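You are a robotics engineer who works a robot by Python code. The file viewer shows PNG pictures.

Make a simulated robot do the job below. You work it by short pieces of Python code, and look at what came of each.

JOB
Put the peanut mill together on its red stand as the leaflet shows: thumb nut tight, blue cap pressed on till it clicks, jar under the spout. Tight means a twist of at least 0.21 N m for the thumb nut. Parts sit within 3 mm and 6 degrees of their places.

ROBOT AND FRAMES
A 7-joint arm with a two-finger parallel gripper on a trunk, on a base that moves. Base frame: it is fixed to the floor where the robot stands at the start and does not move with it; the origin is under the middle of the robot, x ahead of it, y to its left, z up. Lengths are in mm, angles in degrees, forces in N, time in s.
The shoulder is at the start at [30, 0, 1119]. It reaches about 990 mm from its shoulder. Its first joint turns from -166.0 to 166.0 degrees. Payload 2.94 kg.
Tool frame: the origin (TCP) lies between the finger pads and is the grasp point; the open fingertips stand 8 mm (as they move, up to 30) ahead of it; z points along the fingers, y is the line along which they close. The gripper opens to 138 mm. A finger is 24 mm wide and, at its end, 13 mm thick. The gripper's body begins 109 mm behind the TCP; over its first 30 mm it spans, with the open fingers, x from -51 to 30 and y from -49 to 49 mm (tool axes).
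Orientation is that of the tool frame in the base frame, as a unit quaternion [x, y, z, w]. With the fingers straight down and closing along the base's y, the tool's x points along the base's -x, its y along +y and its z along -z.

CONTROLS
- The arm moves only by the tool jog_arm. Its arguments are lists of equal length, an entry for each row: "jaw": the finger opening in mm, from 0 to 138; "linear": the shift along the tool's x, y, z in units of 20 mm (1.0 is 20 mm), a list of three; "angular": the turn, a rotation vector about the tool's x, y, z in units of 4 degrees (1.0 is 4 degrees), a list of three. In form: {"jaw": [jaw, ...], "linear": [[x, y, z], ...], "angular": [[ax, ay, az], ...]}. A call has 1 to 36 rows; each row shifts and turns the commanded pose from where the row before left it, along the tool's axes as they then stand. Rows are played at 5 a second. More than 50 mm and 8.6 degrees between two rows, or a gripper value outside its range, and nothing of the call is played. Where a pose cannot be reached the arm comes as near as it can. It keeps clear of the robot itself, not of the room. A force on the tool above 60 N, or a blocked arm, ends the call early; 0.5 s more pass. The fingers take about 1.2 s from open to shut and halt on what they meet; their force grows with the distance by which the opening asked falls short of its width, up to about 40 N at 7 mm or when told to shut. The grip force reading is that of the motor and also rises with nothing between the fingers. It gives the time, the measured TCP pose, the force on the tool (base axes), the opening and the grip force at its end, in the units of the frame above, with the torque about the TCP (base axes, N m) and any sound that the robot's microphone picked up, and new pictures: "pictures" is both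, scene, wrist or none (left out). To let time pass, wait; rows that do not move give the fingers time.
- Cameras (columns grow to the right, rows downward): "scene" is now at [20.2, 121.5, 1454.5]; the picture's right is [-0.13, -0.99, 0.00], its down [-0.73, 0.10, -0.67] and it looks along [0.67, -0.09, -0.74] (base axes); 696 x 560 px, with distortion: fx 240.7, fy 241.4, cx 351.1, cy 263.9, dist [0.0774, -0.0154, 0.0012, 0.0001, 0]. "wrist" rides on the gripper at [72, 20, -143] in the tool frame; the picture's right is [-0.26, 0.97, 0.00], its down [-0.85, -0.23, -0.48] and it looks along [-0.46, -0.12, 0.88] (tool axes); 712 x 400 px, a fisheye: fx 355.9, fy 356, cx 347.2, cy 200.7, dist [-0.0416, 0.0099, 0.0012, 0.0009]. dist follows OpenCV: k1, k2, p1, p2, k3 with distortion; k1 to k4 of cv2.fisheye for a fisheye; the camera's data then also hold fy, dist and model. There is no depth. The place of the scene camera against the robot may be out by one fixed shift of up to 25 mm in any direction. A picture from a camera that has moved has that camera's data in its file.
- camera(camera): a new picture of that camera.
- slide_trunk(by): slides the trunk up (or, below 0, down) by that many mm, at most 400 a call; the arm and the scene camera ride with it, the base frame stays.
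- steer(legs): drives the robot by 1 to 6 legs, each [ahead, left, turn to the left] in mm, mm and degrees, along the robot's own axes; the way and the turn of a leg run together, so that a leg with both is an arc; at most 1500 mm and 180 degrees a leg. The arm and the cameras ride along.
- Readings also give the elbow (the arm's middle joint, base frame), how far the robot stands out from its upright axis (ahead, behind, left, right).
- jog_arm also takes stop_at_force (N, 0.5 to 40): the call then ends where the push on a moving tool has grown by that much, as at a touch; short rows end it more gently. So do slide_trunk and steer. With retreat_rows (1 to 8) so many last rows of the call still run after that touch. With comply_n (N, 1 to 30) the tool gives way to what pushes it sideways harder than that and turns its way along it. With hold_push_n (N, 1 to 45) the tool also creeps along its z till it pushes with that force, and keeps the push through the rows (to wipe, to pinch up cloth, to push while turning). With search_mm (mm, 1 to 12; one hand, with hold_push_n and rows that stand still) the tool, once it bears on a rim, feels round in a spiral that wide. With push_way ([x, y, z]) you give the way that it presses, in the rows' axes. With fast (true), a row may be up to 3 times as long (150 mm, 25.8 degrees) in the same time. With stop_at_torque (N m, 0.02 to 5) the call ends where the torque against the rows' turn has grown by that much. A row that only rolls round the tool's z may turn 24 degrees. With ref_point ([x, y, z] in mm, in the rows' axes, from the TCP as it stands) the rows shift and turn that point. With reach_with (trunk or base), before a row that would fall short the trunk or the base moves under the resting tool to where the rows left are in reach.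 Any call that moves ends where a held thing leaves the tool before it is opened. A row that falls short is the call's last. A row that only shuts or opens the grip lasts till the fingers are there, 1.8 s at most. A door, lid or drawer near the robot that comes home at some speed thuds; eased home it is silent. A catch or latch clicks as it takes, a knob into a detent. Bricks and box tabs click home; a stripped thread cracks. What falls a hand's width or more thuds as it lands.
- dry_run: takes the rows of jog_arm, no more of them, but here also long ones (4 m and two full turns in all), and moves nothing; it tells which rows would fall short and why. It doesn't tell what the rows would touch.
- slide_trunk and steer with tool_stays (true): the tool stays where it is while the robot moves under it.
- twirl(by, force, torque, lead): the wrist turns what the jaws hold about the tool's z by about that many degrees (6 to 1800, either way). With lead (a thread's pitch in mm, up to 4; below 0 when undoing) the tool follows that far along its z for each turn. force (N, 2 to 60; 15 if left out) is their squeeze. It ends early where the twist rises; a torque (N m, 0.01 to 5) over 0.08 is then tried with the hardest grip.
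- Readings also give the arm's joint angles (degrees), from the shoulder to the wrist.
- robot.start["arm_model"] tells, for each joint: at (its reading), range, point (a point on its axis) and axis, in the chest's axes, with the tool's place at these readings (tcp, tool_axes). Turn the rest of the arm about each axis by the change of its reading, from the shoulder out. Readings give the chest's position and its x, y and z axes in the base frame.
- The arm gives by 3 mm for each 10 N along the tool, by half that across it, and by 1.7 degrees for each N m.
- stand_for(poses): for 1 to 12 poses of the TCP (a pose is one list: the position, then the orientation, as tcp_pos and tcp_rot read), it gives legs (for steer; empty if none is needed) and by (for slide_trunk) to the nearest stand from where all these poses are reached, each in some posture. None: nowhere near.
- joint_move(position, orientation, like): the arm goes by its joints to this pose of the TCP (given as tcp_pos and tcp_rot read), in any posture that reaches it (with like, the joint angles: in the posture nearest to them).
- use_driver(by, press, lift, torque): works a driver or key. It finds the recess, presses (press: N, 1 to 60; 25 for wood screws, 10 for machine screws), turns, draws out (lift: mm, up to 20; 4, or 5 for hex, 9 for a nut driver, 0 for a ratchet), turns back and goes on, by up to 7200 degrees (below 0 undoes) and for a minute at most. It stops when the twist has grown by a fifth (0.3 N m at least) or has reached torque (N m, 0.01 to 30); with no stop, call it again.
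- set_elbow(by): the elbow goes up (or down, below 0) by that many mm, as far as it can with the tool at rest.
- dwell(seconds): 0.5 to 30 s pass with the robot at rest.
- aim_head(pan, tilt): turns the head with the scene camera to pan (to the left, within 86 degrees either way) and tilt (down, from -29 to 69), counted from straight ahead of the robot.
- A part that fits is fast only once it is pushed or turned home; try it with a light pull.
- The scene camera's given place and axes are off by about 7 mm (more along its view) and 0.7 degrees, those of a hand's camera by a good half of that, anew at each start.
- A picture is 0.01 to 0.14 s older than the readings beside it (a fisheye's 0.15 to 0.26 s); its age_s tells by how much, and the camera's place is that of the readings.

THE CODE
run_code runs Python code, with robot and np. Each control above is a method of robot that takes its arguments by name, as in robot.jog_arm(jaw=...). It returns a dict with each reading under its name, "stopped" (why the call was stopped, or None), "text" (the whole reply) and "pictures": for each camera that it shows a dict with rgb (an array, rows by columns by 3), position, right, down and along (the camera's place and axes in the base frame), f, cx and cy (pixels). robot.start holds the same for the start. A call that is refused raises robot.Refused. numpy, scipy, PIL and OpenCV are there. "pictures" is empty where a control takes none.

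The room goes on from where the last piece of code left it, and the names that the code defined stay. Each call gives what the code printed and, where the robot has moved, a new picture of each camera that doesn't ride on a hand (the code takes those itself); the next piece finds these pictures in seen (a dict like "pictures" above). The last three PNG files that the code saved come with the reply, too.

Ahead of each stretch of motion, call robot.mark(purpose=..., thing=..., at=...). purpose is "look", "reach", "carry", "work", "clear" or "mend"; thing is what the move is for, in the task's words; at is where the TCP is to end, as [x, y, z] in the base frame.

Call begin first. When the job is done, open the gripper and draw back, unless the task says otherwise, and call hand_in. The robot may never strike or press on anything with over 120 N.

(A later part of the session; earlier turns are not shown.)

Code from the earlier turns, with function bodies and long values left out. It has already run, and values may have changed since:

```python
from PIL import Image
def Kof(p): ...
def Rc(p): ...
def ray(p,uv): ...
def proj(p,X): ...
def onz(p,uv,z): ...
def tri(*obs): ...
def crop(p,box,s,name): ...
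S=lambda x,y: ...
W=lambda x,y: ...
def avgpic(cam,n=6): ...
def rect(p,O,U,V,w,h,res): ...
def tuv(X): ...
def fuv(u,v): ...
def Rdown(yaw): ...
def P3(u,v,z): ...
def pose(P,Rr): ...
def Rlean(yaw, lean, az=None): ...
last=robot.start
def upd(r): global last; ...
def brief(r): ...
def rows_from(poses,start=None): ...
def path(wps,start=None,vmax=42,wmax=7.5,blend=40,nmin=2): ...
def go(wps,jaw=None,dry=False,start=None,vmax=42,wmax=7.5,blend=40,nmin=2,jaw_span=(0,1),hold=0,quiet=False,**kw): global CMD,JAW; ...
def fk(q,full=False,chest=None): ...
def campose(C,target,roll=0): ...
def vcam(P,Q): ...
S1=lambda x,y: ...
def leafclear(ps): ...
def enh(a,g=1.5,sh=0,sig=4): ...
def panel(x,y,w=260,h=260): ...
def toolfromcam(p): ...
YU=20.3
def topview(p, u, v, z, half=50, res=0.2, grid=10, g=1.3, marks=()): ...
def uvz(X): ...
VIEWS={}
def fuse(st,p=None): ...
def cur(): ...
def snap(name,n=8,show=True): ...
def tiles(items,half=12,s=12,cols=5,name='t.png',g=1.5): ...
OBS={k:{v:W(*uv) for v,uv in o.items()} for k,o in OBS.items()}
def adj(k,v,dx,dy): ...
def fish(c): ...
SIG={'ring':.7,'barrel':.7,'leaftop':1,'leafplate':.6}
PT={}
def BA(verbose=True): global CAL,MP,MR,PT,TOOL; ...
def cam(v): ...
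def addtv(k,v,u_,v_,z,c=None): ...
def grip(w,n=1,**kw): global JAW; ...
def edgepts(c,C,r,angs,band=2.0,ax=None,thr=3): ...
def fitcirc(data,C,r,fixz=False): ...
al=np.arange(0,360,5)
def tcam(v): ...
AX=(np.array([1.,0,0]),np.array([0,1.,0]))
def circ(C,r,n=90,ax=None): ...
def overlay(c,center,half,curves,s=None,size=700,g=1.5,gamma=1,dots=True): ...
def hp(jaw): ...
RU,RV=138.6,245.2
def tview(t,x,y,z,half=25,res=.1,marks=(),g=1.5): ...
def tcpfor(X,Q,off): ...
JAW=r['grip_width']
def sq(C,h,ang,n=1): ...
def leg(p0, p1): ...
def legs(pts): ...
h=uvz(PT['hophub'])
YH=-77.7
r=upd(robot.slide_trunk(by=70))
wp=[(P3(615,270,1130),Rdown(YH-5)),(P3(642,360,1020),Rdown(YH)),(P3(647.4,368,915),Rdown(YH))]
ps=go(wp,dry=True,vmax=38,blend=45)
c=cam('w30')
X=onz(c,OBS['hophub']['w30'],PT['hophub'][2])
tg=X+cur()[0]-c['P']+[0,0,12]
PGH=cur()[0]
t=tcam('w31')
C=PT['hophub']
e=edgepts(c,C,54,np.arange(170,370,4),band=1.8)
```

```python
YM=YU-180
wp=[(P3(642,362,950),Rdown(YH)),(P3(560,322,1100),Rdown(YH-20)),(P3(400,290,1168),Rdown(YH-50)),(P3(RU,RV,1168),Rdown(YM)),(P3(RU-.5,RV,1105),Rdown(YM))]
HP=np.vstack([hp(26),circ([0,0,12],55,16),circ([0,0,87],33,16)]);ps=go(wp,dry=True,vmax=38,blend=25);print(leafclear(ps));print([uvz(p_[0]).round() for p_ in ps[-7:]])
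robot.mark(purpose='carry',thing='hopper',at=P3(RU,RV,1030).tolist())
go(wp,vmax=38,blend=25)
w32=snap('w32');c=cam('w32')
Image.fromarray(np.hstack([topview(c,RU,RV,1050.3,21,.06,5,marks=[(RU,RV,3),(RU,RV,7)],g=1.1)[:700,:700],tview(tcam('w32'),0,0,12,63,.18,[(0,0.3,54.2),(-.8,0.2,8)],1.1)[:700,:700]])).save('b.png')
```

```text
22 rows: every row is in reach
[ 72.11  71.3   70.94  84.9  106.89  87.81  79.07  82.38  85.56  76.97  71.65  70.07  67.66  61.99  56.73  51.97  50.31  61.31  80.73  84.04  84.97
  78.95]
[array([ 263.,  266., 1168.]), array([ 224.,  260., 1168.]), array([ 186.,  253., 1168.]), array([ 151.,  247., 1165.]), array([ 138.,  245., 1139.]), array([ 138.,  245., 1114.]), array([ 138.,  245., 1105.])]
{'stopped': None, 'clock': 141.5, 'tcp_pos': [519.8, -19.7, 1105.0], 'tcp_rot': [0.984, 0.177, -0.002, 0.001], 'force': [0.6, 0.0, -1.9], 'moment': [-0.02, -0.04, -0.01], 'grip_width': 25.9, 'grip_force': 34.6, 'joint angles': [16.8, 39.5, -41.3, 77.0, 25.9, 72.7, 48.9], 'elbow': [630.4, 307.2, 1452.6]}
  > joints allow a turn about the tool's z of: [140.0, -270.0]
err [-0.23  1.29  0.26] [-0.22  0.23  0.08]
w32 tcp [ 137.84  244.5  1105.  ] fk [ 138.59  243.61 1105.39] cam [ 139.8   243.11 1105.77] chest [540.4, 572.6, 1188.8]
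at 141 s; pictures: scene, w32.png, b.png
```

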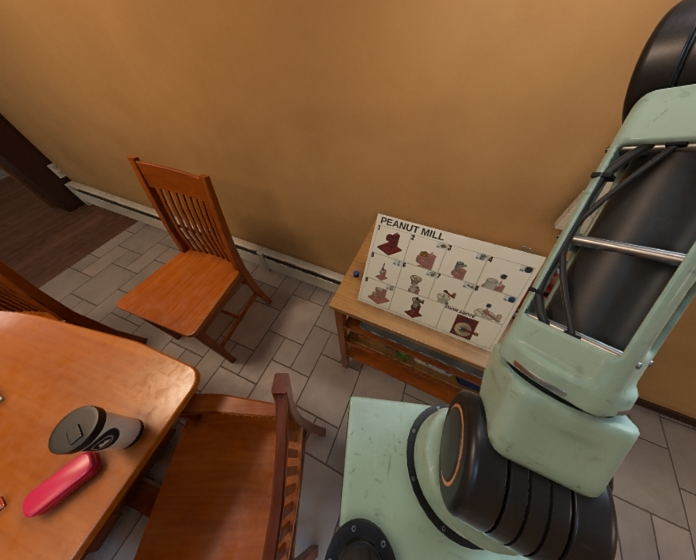

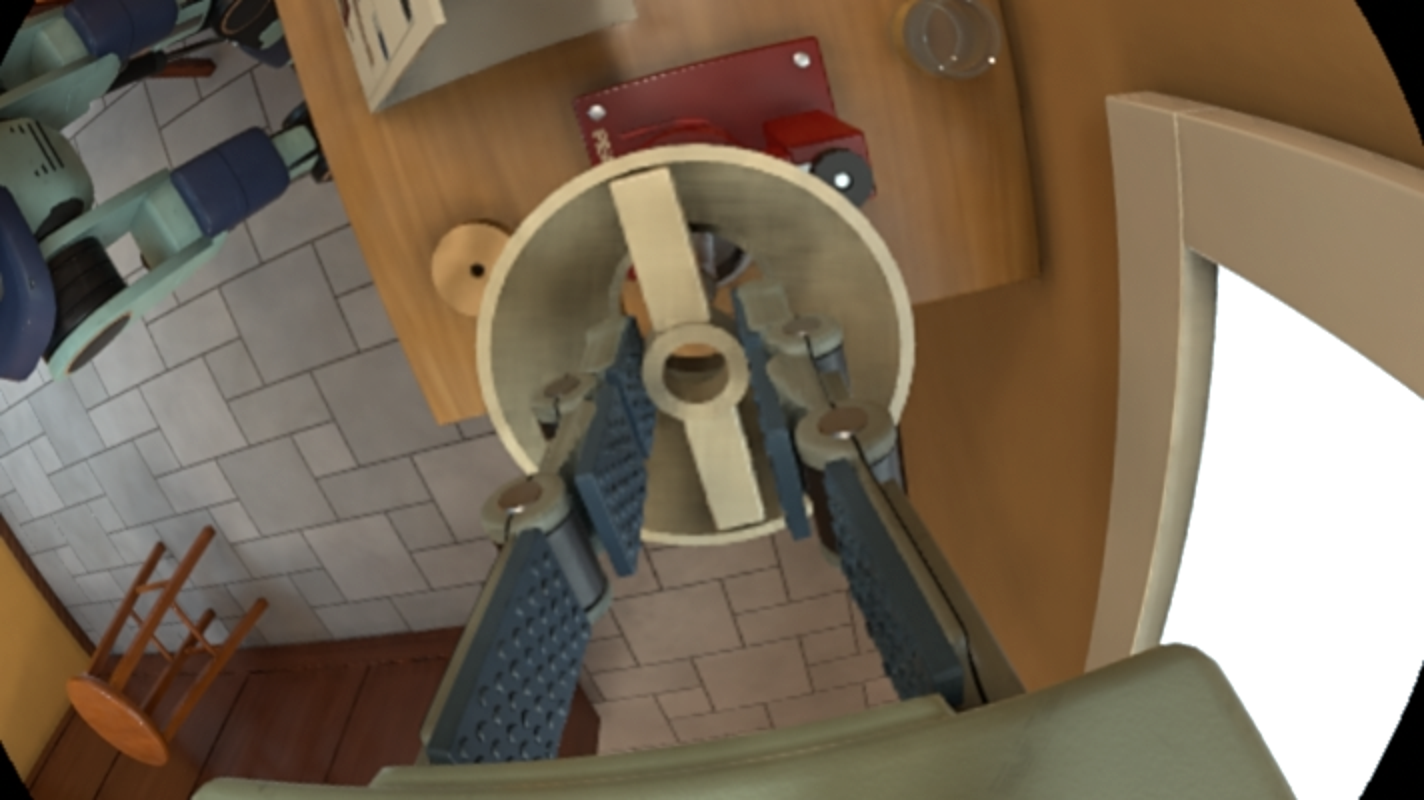

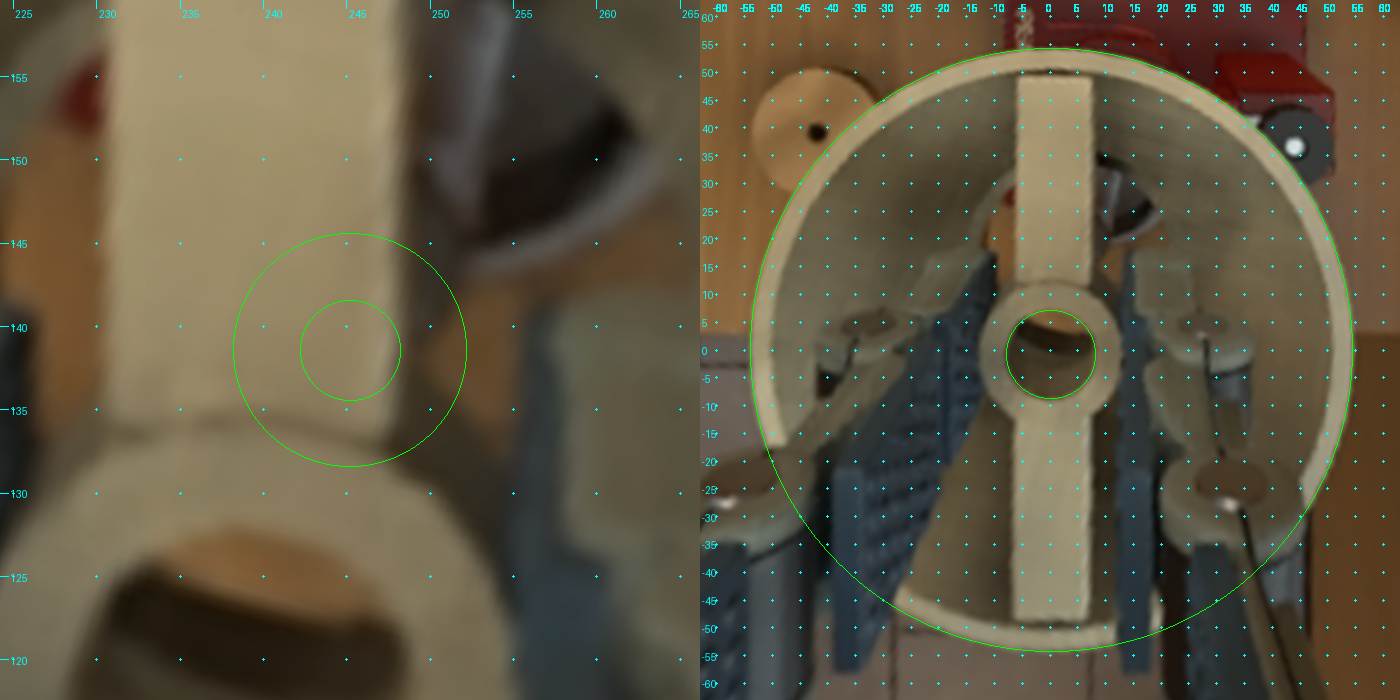

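```python
for k,uv in dict(scr2=(597,113),scr4=(802,60),stud=(842,180),holder=(478,271)).items(): OBS[k]['w32']=W(*uv)
VIEWS['w32']['sig']=1.0
BA(False);c=cam('w32');print(uvz(c['P']),uvz(cur()[0]),np.degrees((c['Q']*Rdown(YM).inv()).as_rotvec()),uvz(PT['stud']))
corr=cur()[0]-c['P'];corr[2]=0;Q=Rdown(YM)
r=go([(P3(RU-.6,RV-.2,1096)+corr,Q),(P3(RU-.3,RV-.2,1015)+corr,Q)],vmax=5,blend=3,stop_at_force=7)
print(uvz(cur()[0]),cur()[0][2]-PGH[2])
w33=snap('w33')
```

```text
mount [-0.6  -1.2   0.3   0.33  0.22  0.39  0.21 -0.35  0.64] sd [0.31 0.22 0.47 0.05 0.05 0.05 0.52 0.14 0.2 ]
[ 138.93  244.56 1105.81] [ 138.34  243.91 1105.26] [-0.2   0.21  0.04] [138.45 315.7  932.09]
{'stopped': "stopped in row 18: the force on the tool changed by as much as was asked; the commanded pose now lies on the row's line, as far along as the tool got", 'clock': 145.5, 'tcp_pos': [518.6, -20.2, 1033.2], 'tcp_rot': [0.984, 0.176, 0.001, 0.0], 'force': [-0.9, -0.4, 0.5], 'moment': [-0.05, 0.0, 0.0], 'grip_width': 25.9, 'grip_force': 34.3, 'joint angles': [18.1, 43.8, -38.5, 81.8, 28.7, 64.4, 46.7], 'elbow': [629.5, 287.7, 1429.3]}
  > joints allow a turn about the tool's z of: [140.0, -270.0]
  > stopped in row 18: the force on the tool changed by as much as was asked; the commanded pose now lies on the row's line, as far along as the tool got
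err [-0.56  0.18 18.36] [ 0.02 -0.13 -0.01]
[ 137.24  243.98 1033.36] 169.87551131641112
w33 tcp [ 136.54  244.55 1033.2 ] fk [ 137.59  243.7  1033.43] cam [ 138.38  244.16 1032.91] chest [540.3, 572.6, 1188.7]
at 145 s; pictures: scene, w33.png
```

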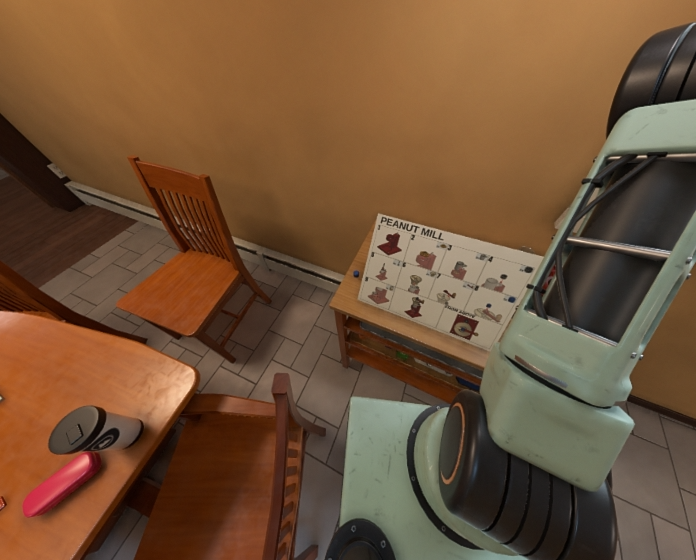

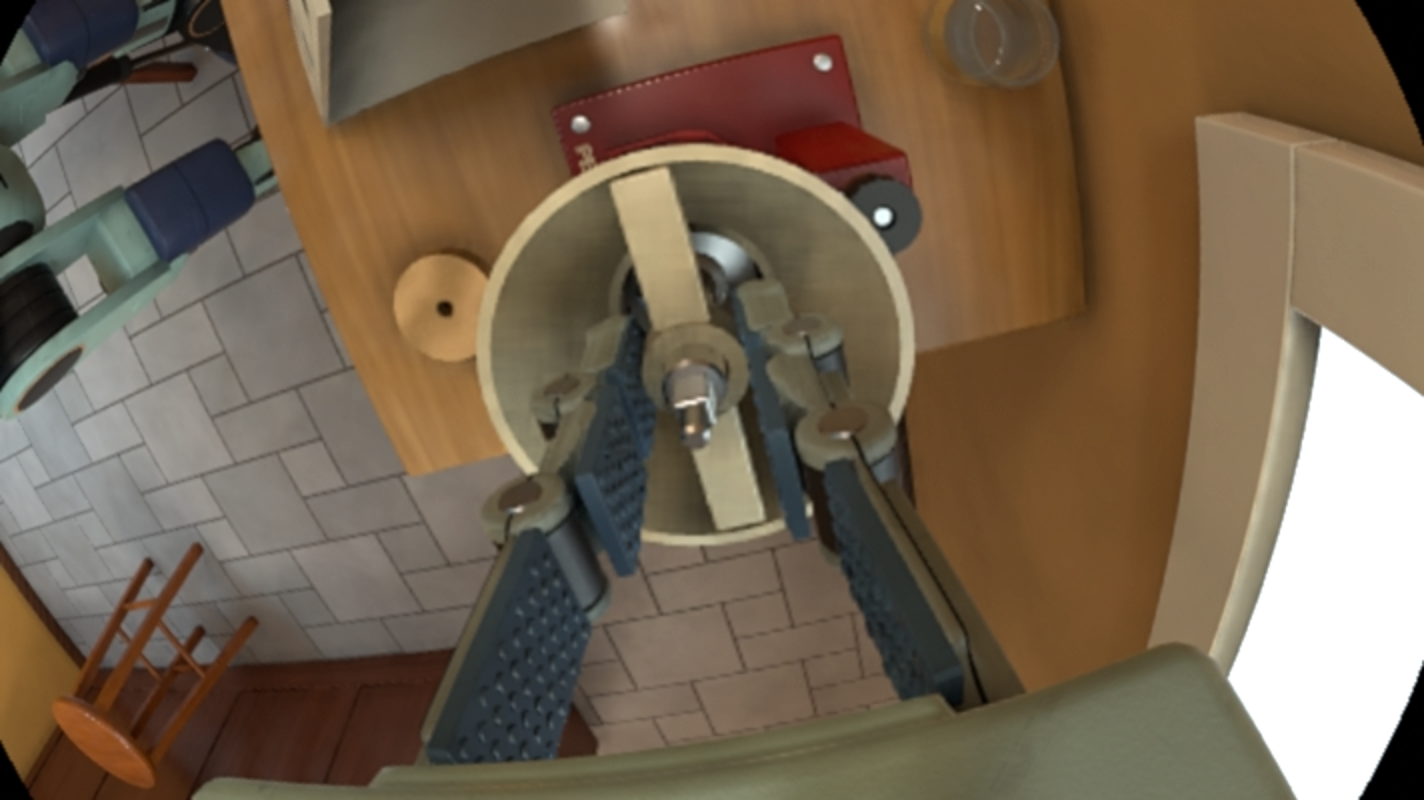

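```python
robot.mark(purpose='work',thing='hopper',at=P3(RU,RV,1033).tolist())
def press(N,n=5,**kw):
    r=upd(robot.jog_arm(jaw=[JAW]*n,linear=[[0,0,0]]*n,angular=[[0,0,0]]*n,hold_push_n=N,**kw));brief(r);print(uvz(cur()[0]));return r
press(12,4)
w34=snap('w34',show=False)
for k,uv in dict(scr2=(581,124),scr4=(823,62),stud=(883,216),holder=(445,309)).items(): OBS[k]['w33']=W(*uv)
VIEWS['w33']['sig']=1.0;BA(False);c=cam('w33');print(uvz(c['P']))
Image.fromarray(np.vstack([np.hstack([topview(cam(v),RU,RV,z,15,.06,5,g=1,marks=[(RU,RV,3),(RU,RV,7)]) for z in (1051,1041,1029)]) for v in('w33','w34')])).save('b.png')
```

```text
{'stopped': None, 'clock': 146.4, 'tcp_pos': [518.6, -20.1, 1033.2], 'tcp_rot': [0.984, 0.176, 0.001, 0.001], 'force': [0.4, 1.3, 12.2], 'moment': [0.08, 0.05, 0.01], 'grip_width': 25.9, 'grip_force': 34.5, 'joint angles': [18.2, 43.9, -38.4, 81.7, 28.7, 64.3, 46.7], 'elbow': [629.5, 287.7, 1429.3]}
  > mean force: [0.55, 0.36, 7.91]
  > joints allow a turn about the tool's z of: [140.0, -270.0]
[ 137.04  244.59 1033.87]
w34 tcp [ 136.58  244.46 1033.2 ] fk [ 137.28  244.65 1034.21] cam [ 138.43  244.04 1032.82] chest [540.6, 572.6, 1189.4]
mount [-0.54 -1.17  0.26  0.32  0.21  0.39  0.22 -0.35  0.66] sd [0.3  0.22 0.47 0.05 0.05 0.05 0.51 0.14 0.2 ]
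[ 137.58  244.78 1033.05]
at 146 s; pictures: scene, b.png
```

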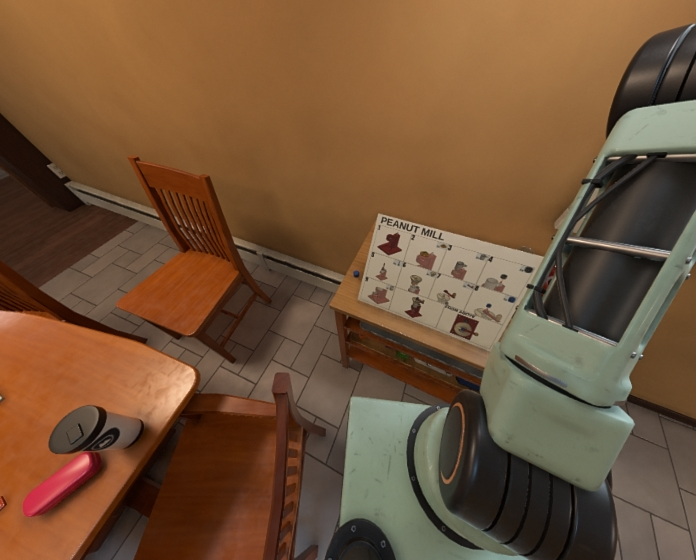

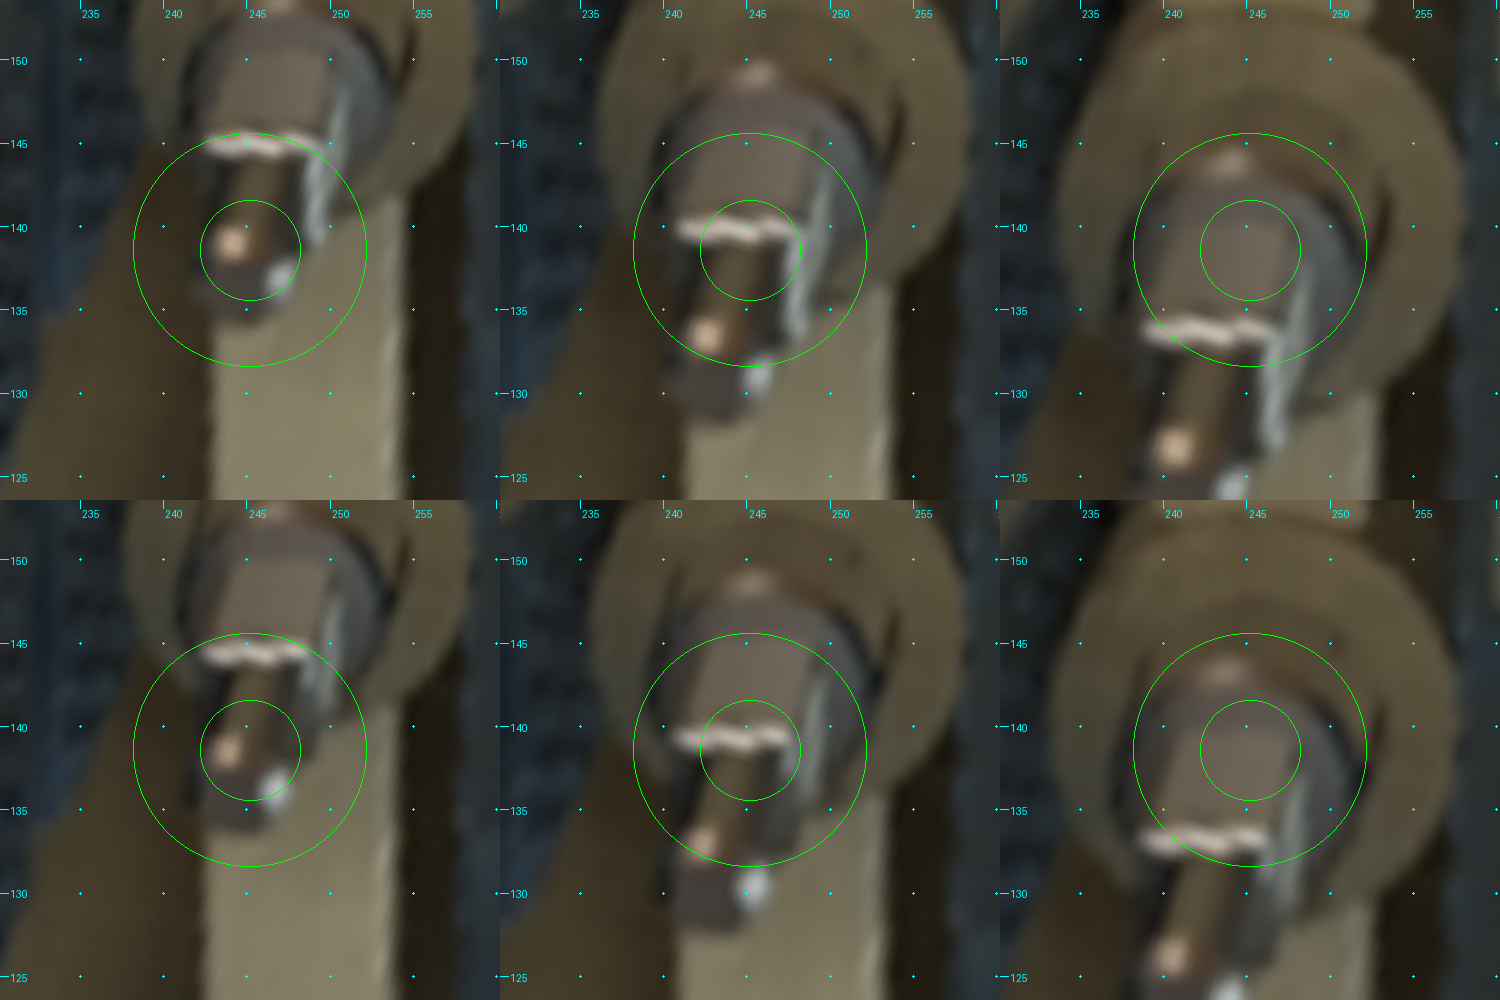

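```python
robot.mark(purpose='clear',thing='hopper',at=P3(RU,RV,1100).tolist())
r=upd(robot.jog_arm(jaw=[16,36],linear=[[0,0,-3/20],[0,0,0]],angular=[[0,0,0]]*2));JAW=36;brief(r)
P,Q=cur()
go([(P+[0,0,66],Rdown(YM))],vmax=30,quiet=True)
w35=snap('w35');c=cam('w35')
Image.fromarray(np.hstack([topview(c,RU,RV,z,15,.06,5,g=1,marks=[(RU,RV,3),(RU,RV,7),(RU,RV,12.7)]) for z in (1051,1041,1023)])).save('a.png')
robot.mark(purpose='reach',thing='crank',at=P3(482.7,351.8,810).tolist())
YC=-22.5
wp=[(P3(200,275,1115),Rdown(YM+20)),(P3(400,335,1060),Rdown(YC-45)),(P3(478,351,950),Rdown(YC-3)),(P3(482.7,351.8,845),Rdown(YC))]
HP=hp(40);ps=go(wp,dry=True,vmax=38,blend=35);cl=leafclear(ps);print(cl)
if cl.min()>30:
    go(wp,jaw=40,vmax=38,blend=35)
    w36=snap('w36');c=cam('w36')
    Image.fromarray(np.hstack([topview(c,510,378,790.3,62.5,.17,g=1.3)[:700,:700],topview(c,482.7,351.8,790.3,21,.06,5,marks=[(482.7,351.8,4)],g=1.3)[:700,:700]])).save('b.png')
```

```text
{'stopped': None, 'clock': 147.2, 'tcp_pos': [520.8, -18.6, 1029.7], 'tcp_rot': [0.984, 0.176, 0.001, 0.001], 'force': [0.1, 0.0, -0.3], 'moment': [0.03, -0.02, -0.01], 'grip_width': 36.1, 'grip_force': 0.1, 'joint angles': [18.2, 43.9, -38.3, 82.1, 28.8, 63.9, 46.6], 'elbow': [629.5, 287.7, 1429.3]}
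  > joints allow a turn about the tool's z of: [140.0, -270.0]
err [-0.67 -0.21  0.99] [-0.07 -0.1  -0.03]
w35 tcp [ 136.81  244.12 1097.  ] fk [ 137.66  244.75 1097.72] cam [ 137.75  244.33 1097.39] chest [541.0, 571.3, 1189.2]
23 rows: every row is in reach
[ 94.81  85.89  76.58  70.38  65.49  64.71  69.23  75.78  83.56  92.37 102.02 112.33 122.99 123.18 120.39 102.    84.89  70.2   56.68  48.32  49.45
  53.77  57.95]
{'stopped': None, 'clock': 153.4, 'tcp_pos': [879.4, -1.4, 843.2], 'tcp_rot': [0.195, 0.981, 0.002, 0.0], 'force': [0.3, -0.7, 0.4], 'moment': [0.02, 0.0, 0.0], 'grip_width': 38.8, 'grip_force': 0.0, 'joint angles': [5.1, 65.6, -5.8, 63.2, 6.9, 51.8, -40.8], 'elbow': [742.6, 259.1, 1309.7]}
  > joints allow a turn about the tool's z of: [240.0, -150.0]
err [-1.28 -0.33 -1.46] [ 0.29  0.01 -0.14]
w36 tcp [481.46 352.09 843.2 ] fk [481.35 351.45 843.71] cam [481.77 351.23 843.44] chest [540.9, 571.3, 1189.3]
at 153 s; pictures: scene, a.png, w36.png, b.png
```

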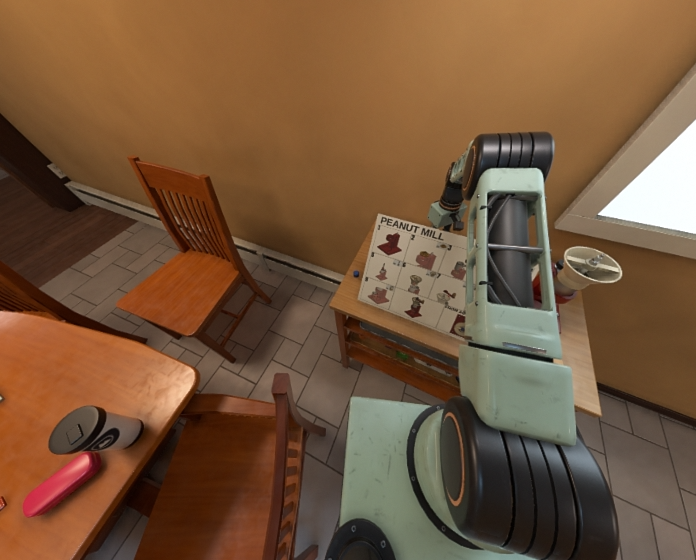

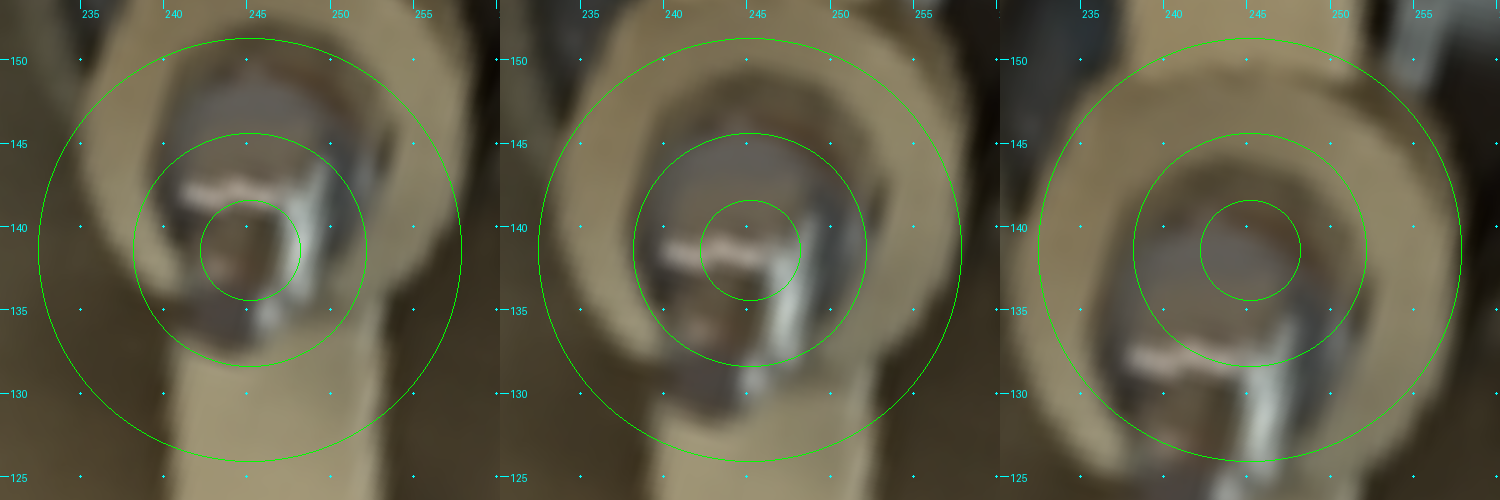

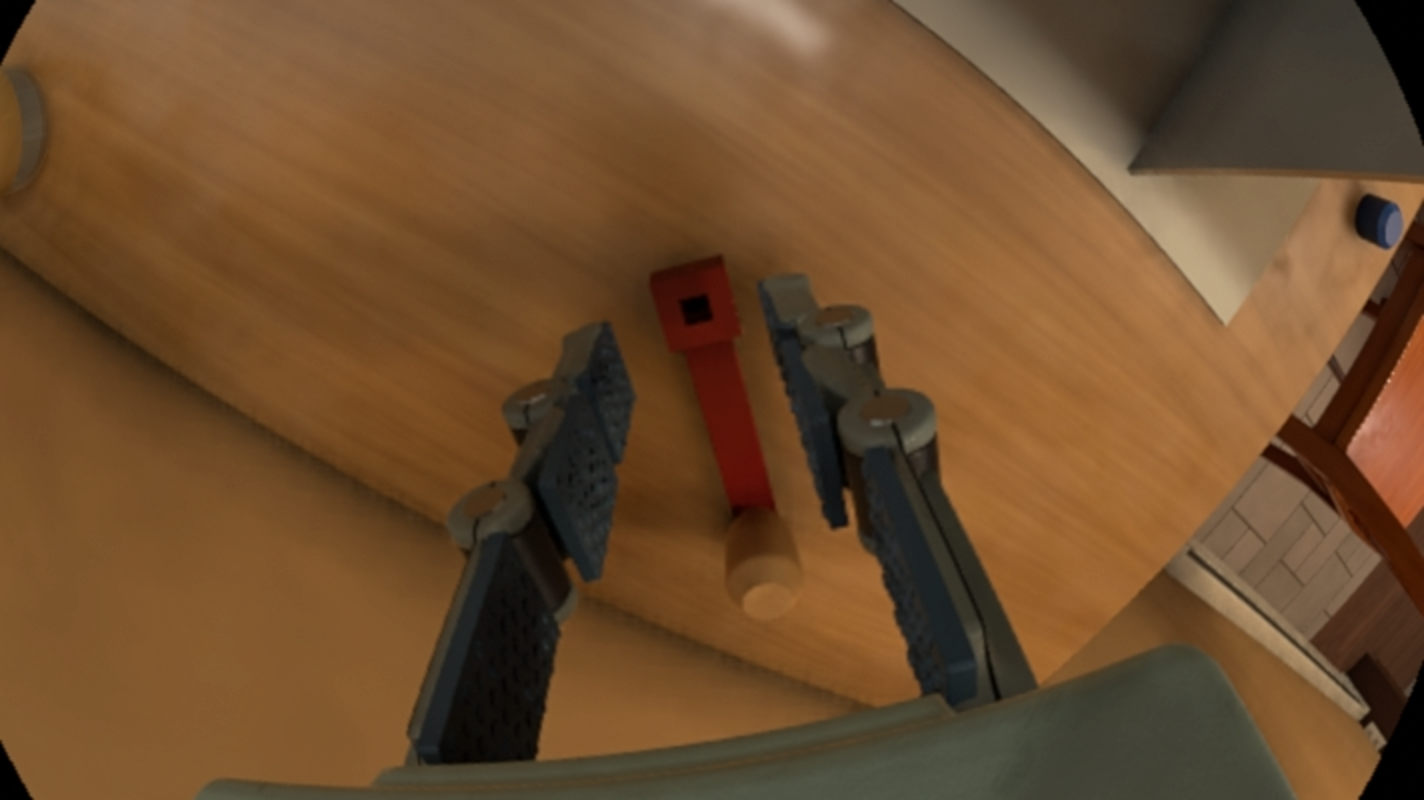

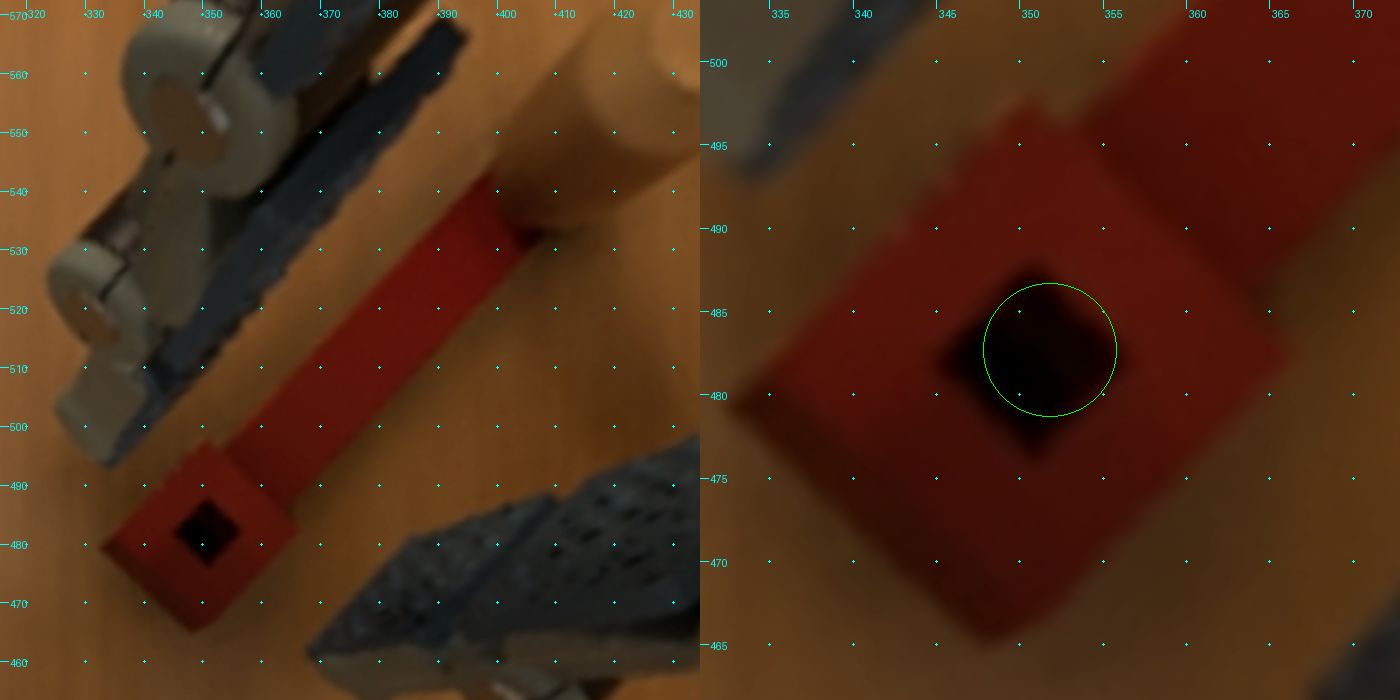

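```python
addtv('crankhole','w36',481.9,350.8,790.3,c);OBS['crankhole']['w31']=W(290,422);OBS['knob']['w36']=W(767,601)
OBS['cap']={'w29':W(911,73),'w36':W(1393,225)};SIG['cap']=.7
def refine(v,k,rad=5,bright=True):
    p=cam(v);uv=proj(p,PT[k]);g=p['rgb'].astype(float)[...,2]*(1 if bright else -1)
    for _ in range(5):
        ys,xs=np.mgrid[int(uv[1])-rad-1:int(uv[1])+rad+3,int(uv[0])-rad-1:int(uv[0])+rad+3];m=np.hypot(xs-uv[0],ys-uv[1])<=rad+1.5
        a=g[ys,xs];lo=np.percentile(a[m],15);hi=np.percentile(a[m],85);w_=np.clip((a-lo)/(hi-lo)-.25,0,.45)*m;uv=np.array([(xs*w_).sum(),(ys*w_).sum()])/w_.sum()
    return tuple(uv)
for k in('scr2','scr4','stud'): OBS[k]['w35']=refine('w35',k);print(k,OBS[k]['w35'],proj(cam('w35'),PT[k]))
OBS['holder']['w35']=refine('w35','holder',4,False);VIEWS['w35']['sig']=1.0
tiles([(w35,OBS[k]['w35'],k) for k in('scr2','scr4','stud','holder')],cols=4,name='t.png',g=1)
BA(False);c=cam('w36');print({k:uvz(PT[k]) for k in('cap','crankhole','knob')},uvz(cam('w35')['P']),uvz(fuse(w35['st'],w35)[0]))
X=onz(c,OBS['crankhole']['w36'],PT['crankhole'][2]);tg=X+cur()[0]-c['P'];tg[2]=810;print(uvz(tg))
YC=-23.0
go([(tg,Rdown(YC))],jaw=33,vmax=18)
grip(12)
w37=snap('w37');PGC=cur()[0];t=tcam('w37')
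Image.fromarray(np.hstack([tview(t,0,0,PGC[2]-789.5,21,.06,[(0,0,4.2)],2)[:700,:700],tview(t,-45,0,PGC[2]-786,63,.18,[],2)[:700,:700]])).save('b.png')
```

```text
scr2 (np.float64(296.3473883486791), np.float64(56.85844591687462)) [297.33  56.84]
scr4 (np.float64(401.42707019756205), np.float64(30.32707761540934)) [401.75  30.04]
stud (np.float64(422.7681451782367), np.float64(92.34773180018661)) [422.83  90.94]
mount [-0.58 -1.23  0.35  0.32  0.23  0.37  0.18 -0.35  0.63] sd [0.28 0.21 0.46 0.05 0.04 0.04 0.51 0.14 0.2 ]
{'cap': array([707.61, 145.95, 794.91]), 'crankhole': array([482.51, 351.51, 790.37]), 'knob': array([545.85, 410.92, 822.28])} [ 137.91  245.05 1095.51] [ 137.47  244.49 1097.46]
[481.78 350.9  810.  ]
{'stopped': None, 'clock': 154.6, 'tcp_pos': [881.4, 0.0, 810.3], 'tcp_rot': [0.195, 0.981, 0.002, 0.0], 'force': [-0.2, 1.1, 1.1], 'moment': [0.01, -0.01, 0.03], 'grip_width': 34.2, 'grip_force': 0.1, 'joint angles': [5.2, 69.4, -5.5, 61.5, 6.9, 49.6, -40.7], 'elbow': [745.7, 253.9, 1281.3]}
  > joints allow a turn about the tool's z of: [240.0, -160.0]
err [ 1.2  -0.18  0.14] [ 0.23 -0.    0.4 ]
{'stopped': None, 'clock': 155.3, 'tcp_pos': [881.5, 0.1, 810.3], 'tcp_rot': [0.2, 0.98, 0.002, -0.001], 'force': [-0.5, 0.8, -0.7], 'moment': [0.0, -0.03, 0.02], 'grip_width': 22.9, 'grip_force': 40.1, 'joint angles': [5.2, 69.4, -5.5, 61.6, 7.0, 49.5, -40.3], 'elbow': [745.7, 253.9, 1281.3]}
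  > mean force: [-0.18, 0.3, 0.18]
  > joints allow a turn about the tool's z of: [240.0, -160.0]
w37 tcp [483.95 351.41 810.3 ] fk [482.66 351.16 809.5 ] cam [482.48 350.62 810.04] chest [541.0, 571.3, 1189.3]
at 155 s; pictures: scene, t.png, w37.png, b.png
```

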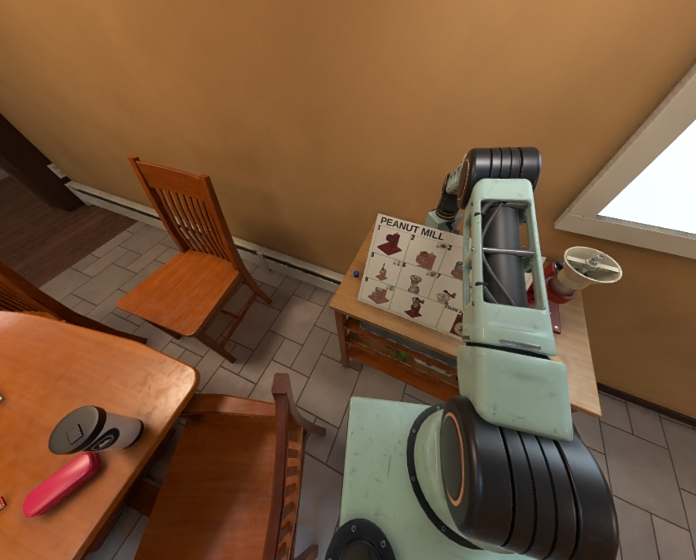

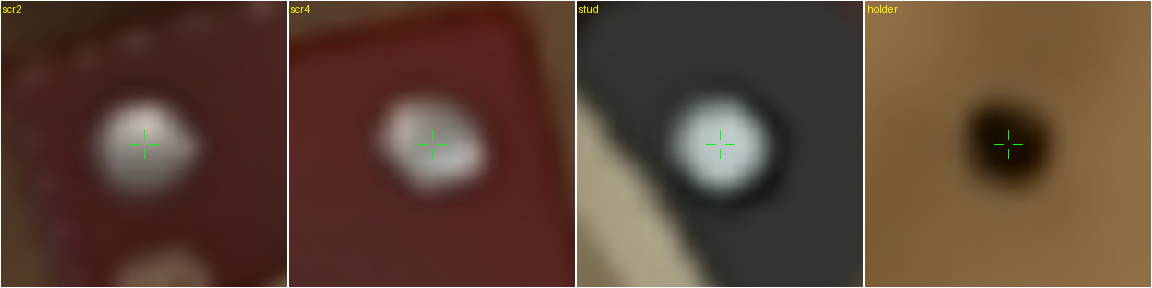

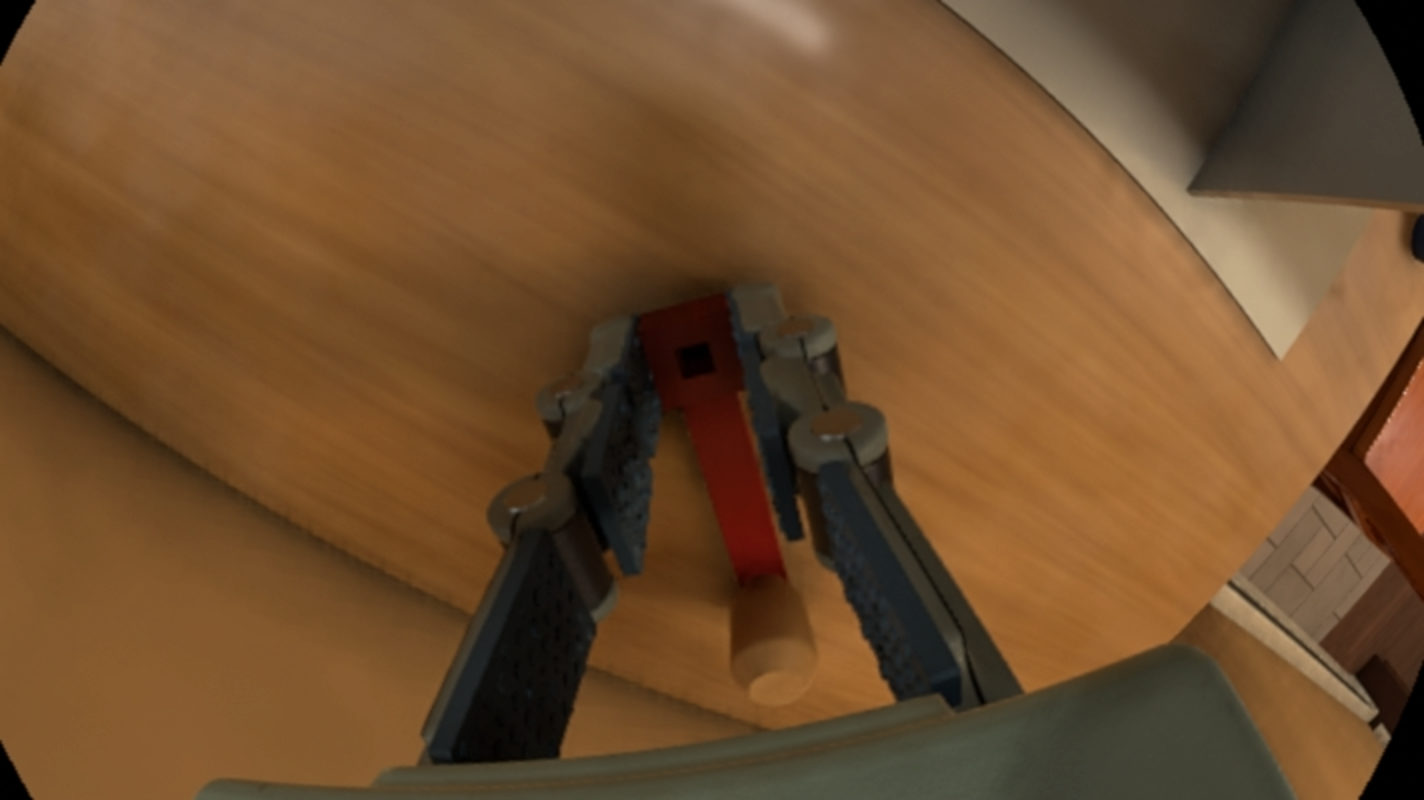

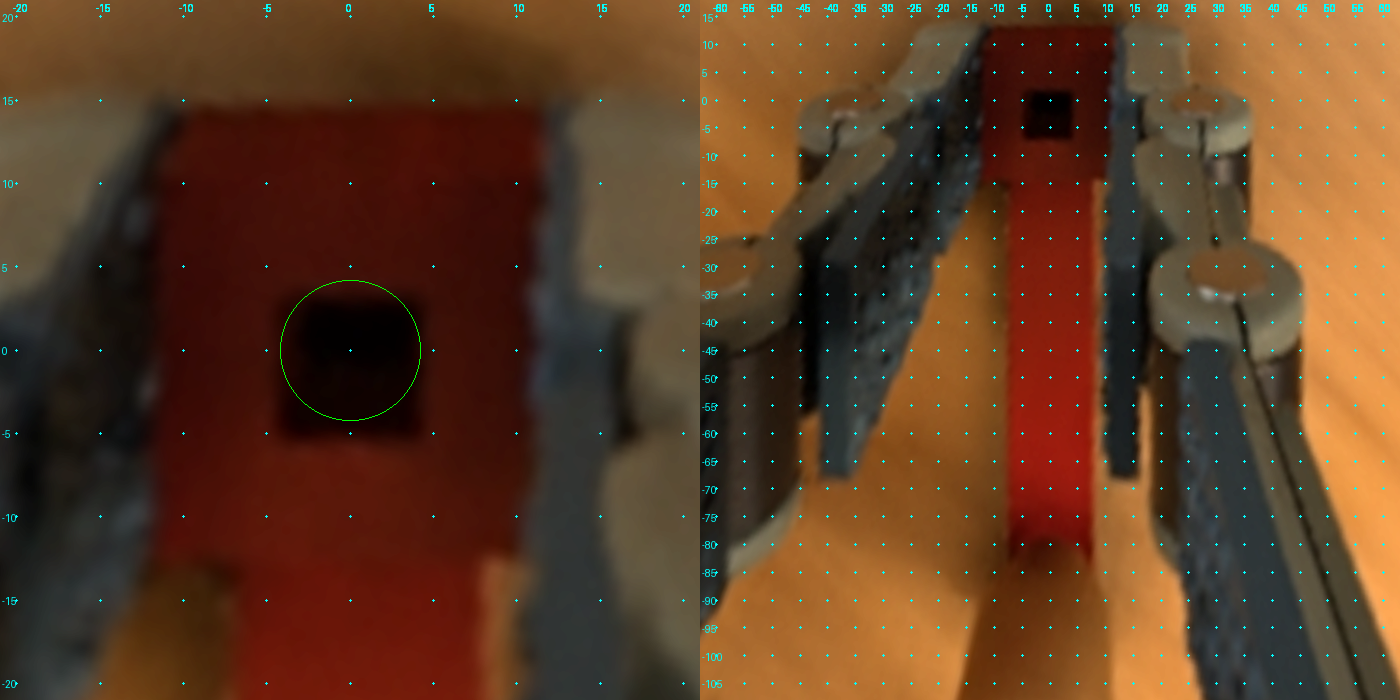

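```python
COFF=np.array([-.8,0,32.5]);Q=Rdown(YM-1)
tg=tcpfor(P3(136.8,244.6,0),Q,COFF)
robot.mark(purpose='carry',thing='crank',at=[tg[0],tg[1],1062])
wp=[(P3(478,351,950),Rdown(YC-3)),(P3(400,330,1075),Rdown(YC-45)),(P3(200,268,1145),Rdown(YM+18)),(np.r_[tg[:2],1146],Q),(np.r_[tg[:2],1126],Q)]
HP=hp(24);ps=go(wp,dry=True,vmax=38,blend=25);cl=leafclear(ps);print(cl.min())
go(wp,vmax=38,blend=25)
w38=snap('w38')
for k in('scr2','scr4','stud'): OBS[k]['w38']=refine('w38',k)
OBS['holder']['w38']=refine('w38','holder',4,False);VIEWS['w38']['sig']=1.0
BA(False);c=cam('w38');print(uvz(c['P']),uvz(cur()[0]))
Image.fromarray(np.vstack([np.hstack([topview(cam(v),RU,RV,z,15,.06,5,g=1.3,marks=[(RU,RV,3),(RU,RV,7),(RU,RV,12.7)]) for z in (1050.5,1041,1023)]) for v in('w35','w38')])).save('a.png')
Image.fromarray(np.hstack([tview(tcam(v),-55,0,PGC[2]-786,80,.23,[],1.5)[:690,:690] for v in('w37','w38')])).save('b.png')
```

```text
24 rows: every row is in reach
48.65501273546391
{'stopped': None, 'clock': 160.5, 'tcp_pos': [521.1, -18.1, 1125.3], 'tcp_rot': [0.985, 0.17, -0.001, 0.002], 'force': [0.4, -0.3, -0.8], 'moment': [0.01, 0.02, 0.01], 'grip_width': 22.9, 'grip_force': 40.2, 'joint angles': [18.0, 37.8, -39.8, 75.3, 24.0, 75.1, 50.8], 'elbow': [623.2, 313.4, 1455.5]}
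  > joints allow a turn about the tool's z of: [140.0, -250.0]
err [ 0.83  1.78 -0.19] [-0.17  0.02  0.33]
w38 tcp [ 139.61  243.45 1125.3 ] fk [ 138.68  243.12 1126.06] cam [ 139.01  241.95 1125.59] chest [541.0, 571.2, 1188.8]
mount [-0.64 -1.21  0.44  0.32  0.23  0.37  0.14 -0.36  0.59] sd [0.28 0.21 0.46 0.05 0.04 0.04 0.51 0.14 0.2 ]
[ 137.79  243.07 1127.69] [ 138.99  243.23 1125.81]
at 161 s; pictures: scene, w38.png, a.png, b.png
```

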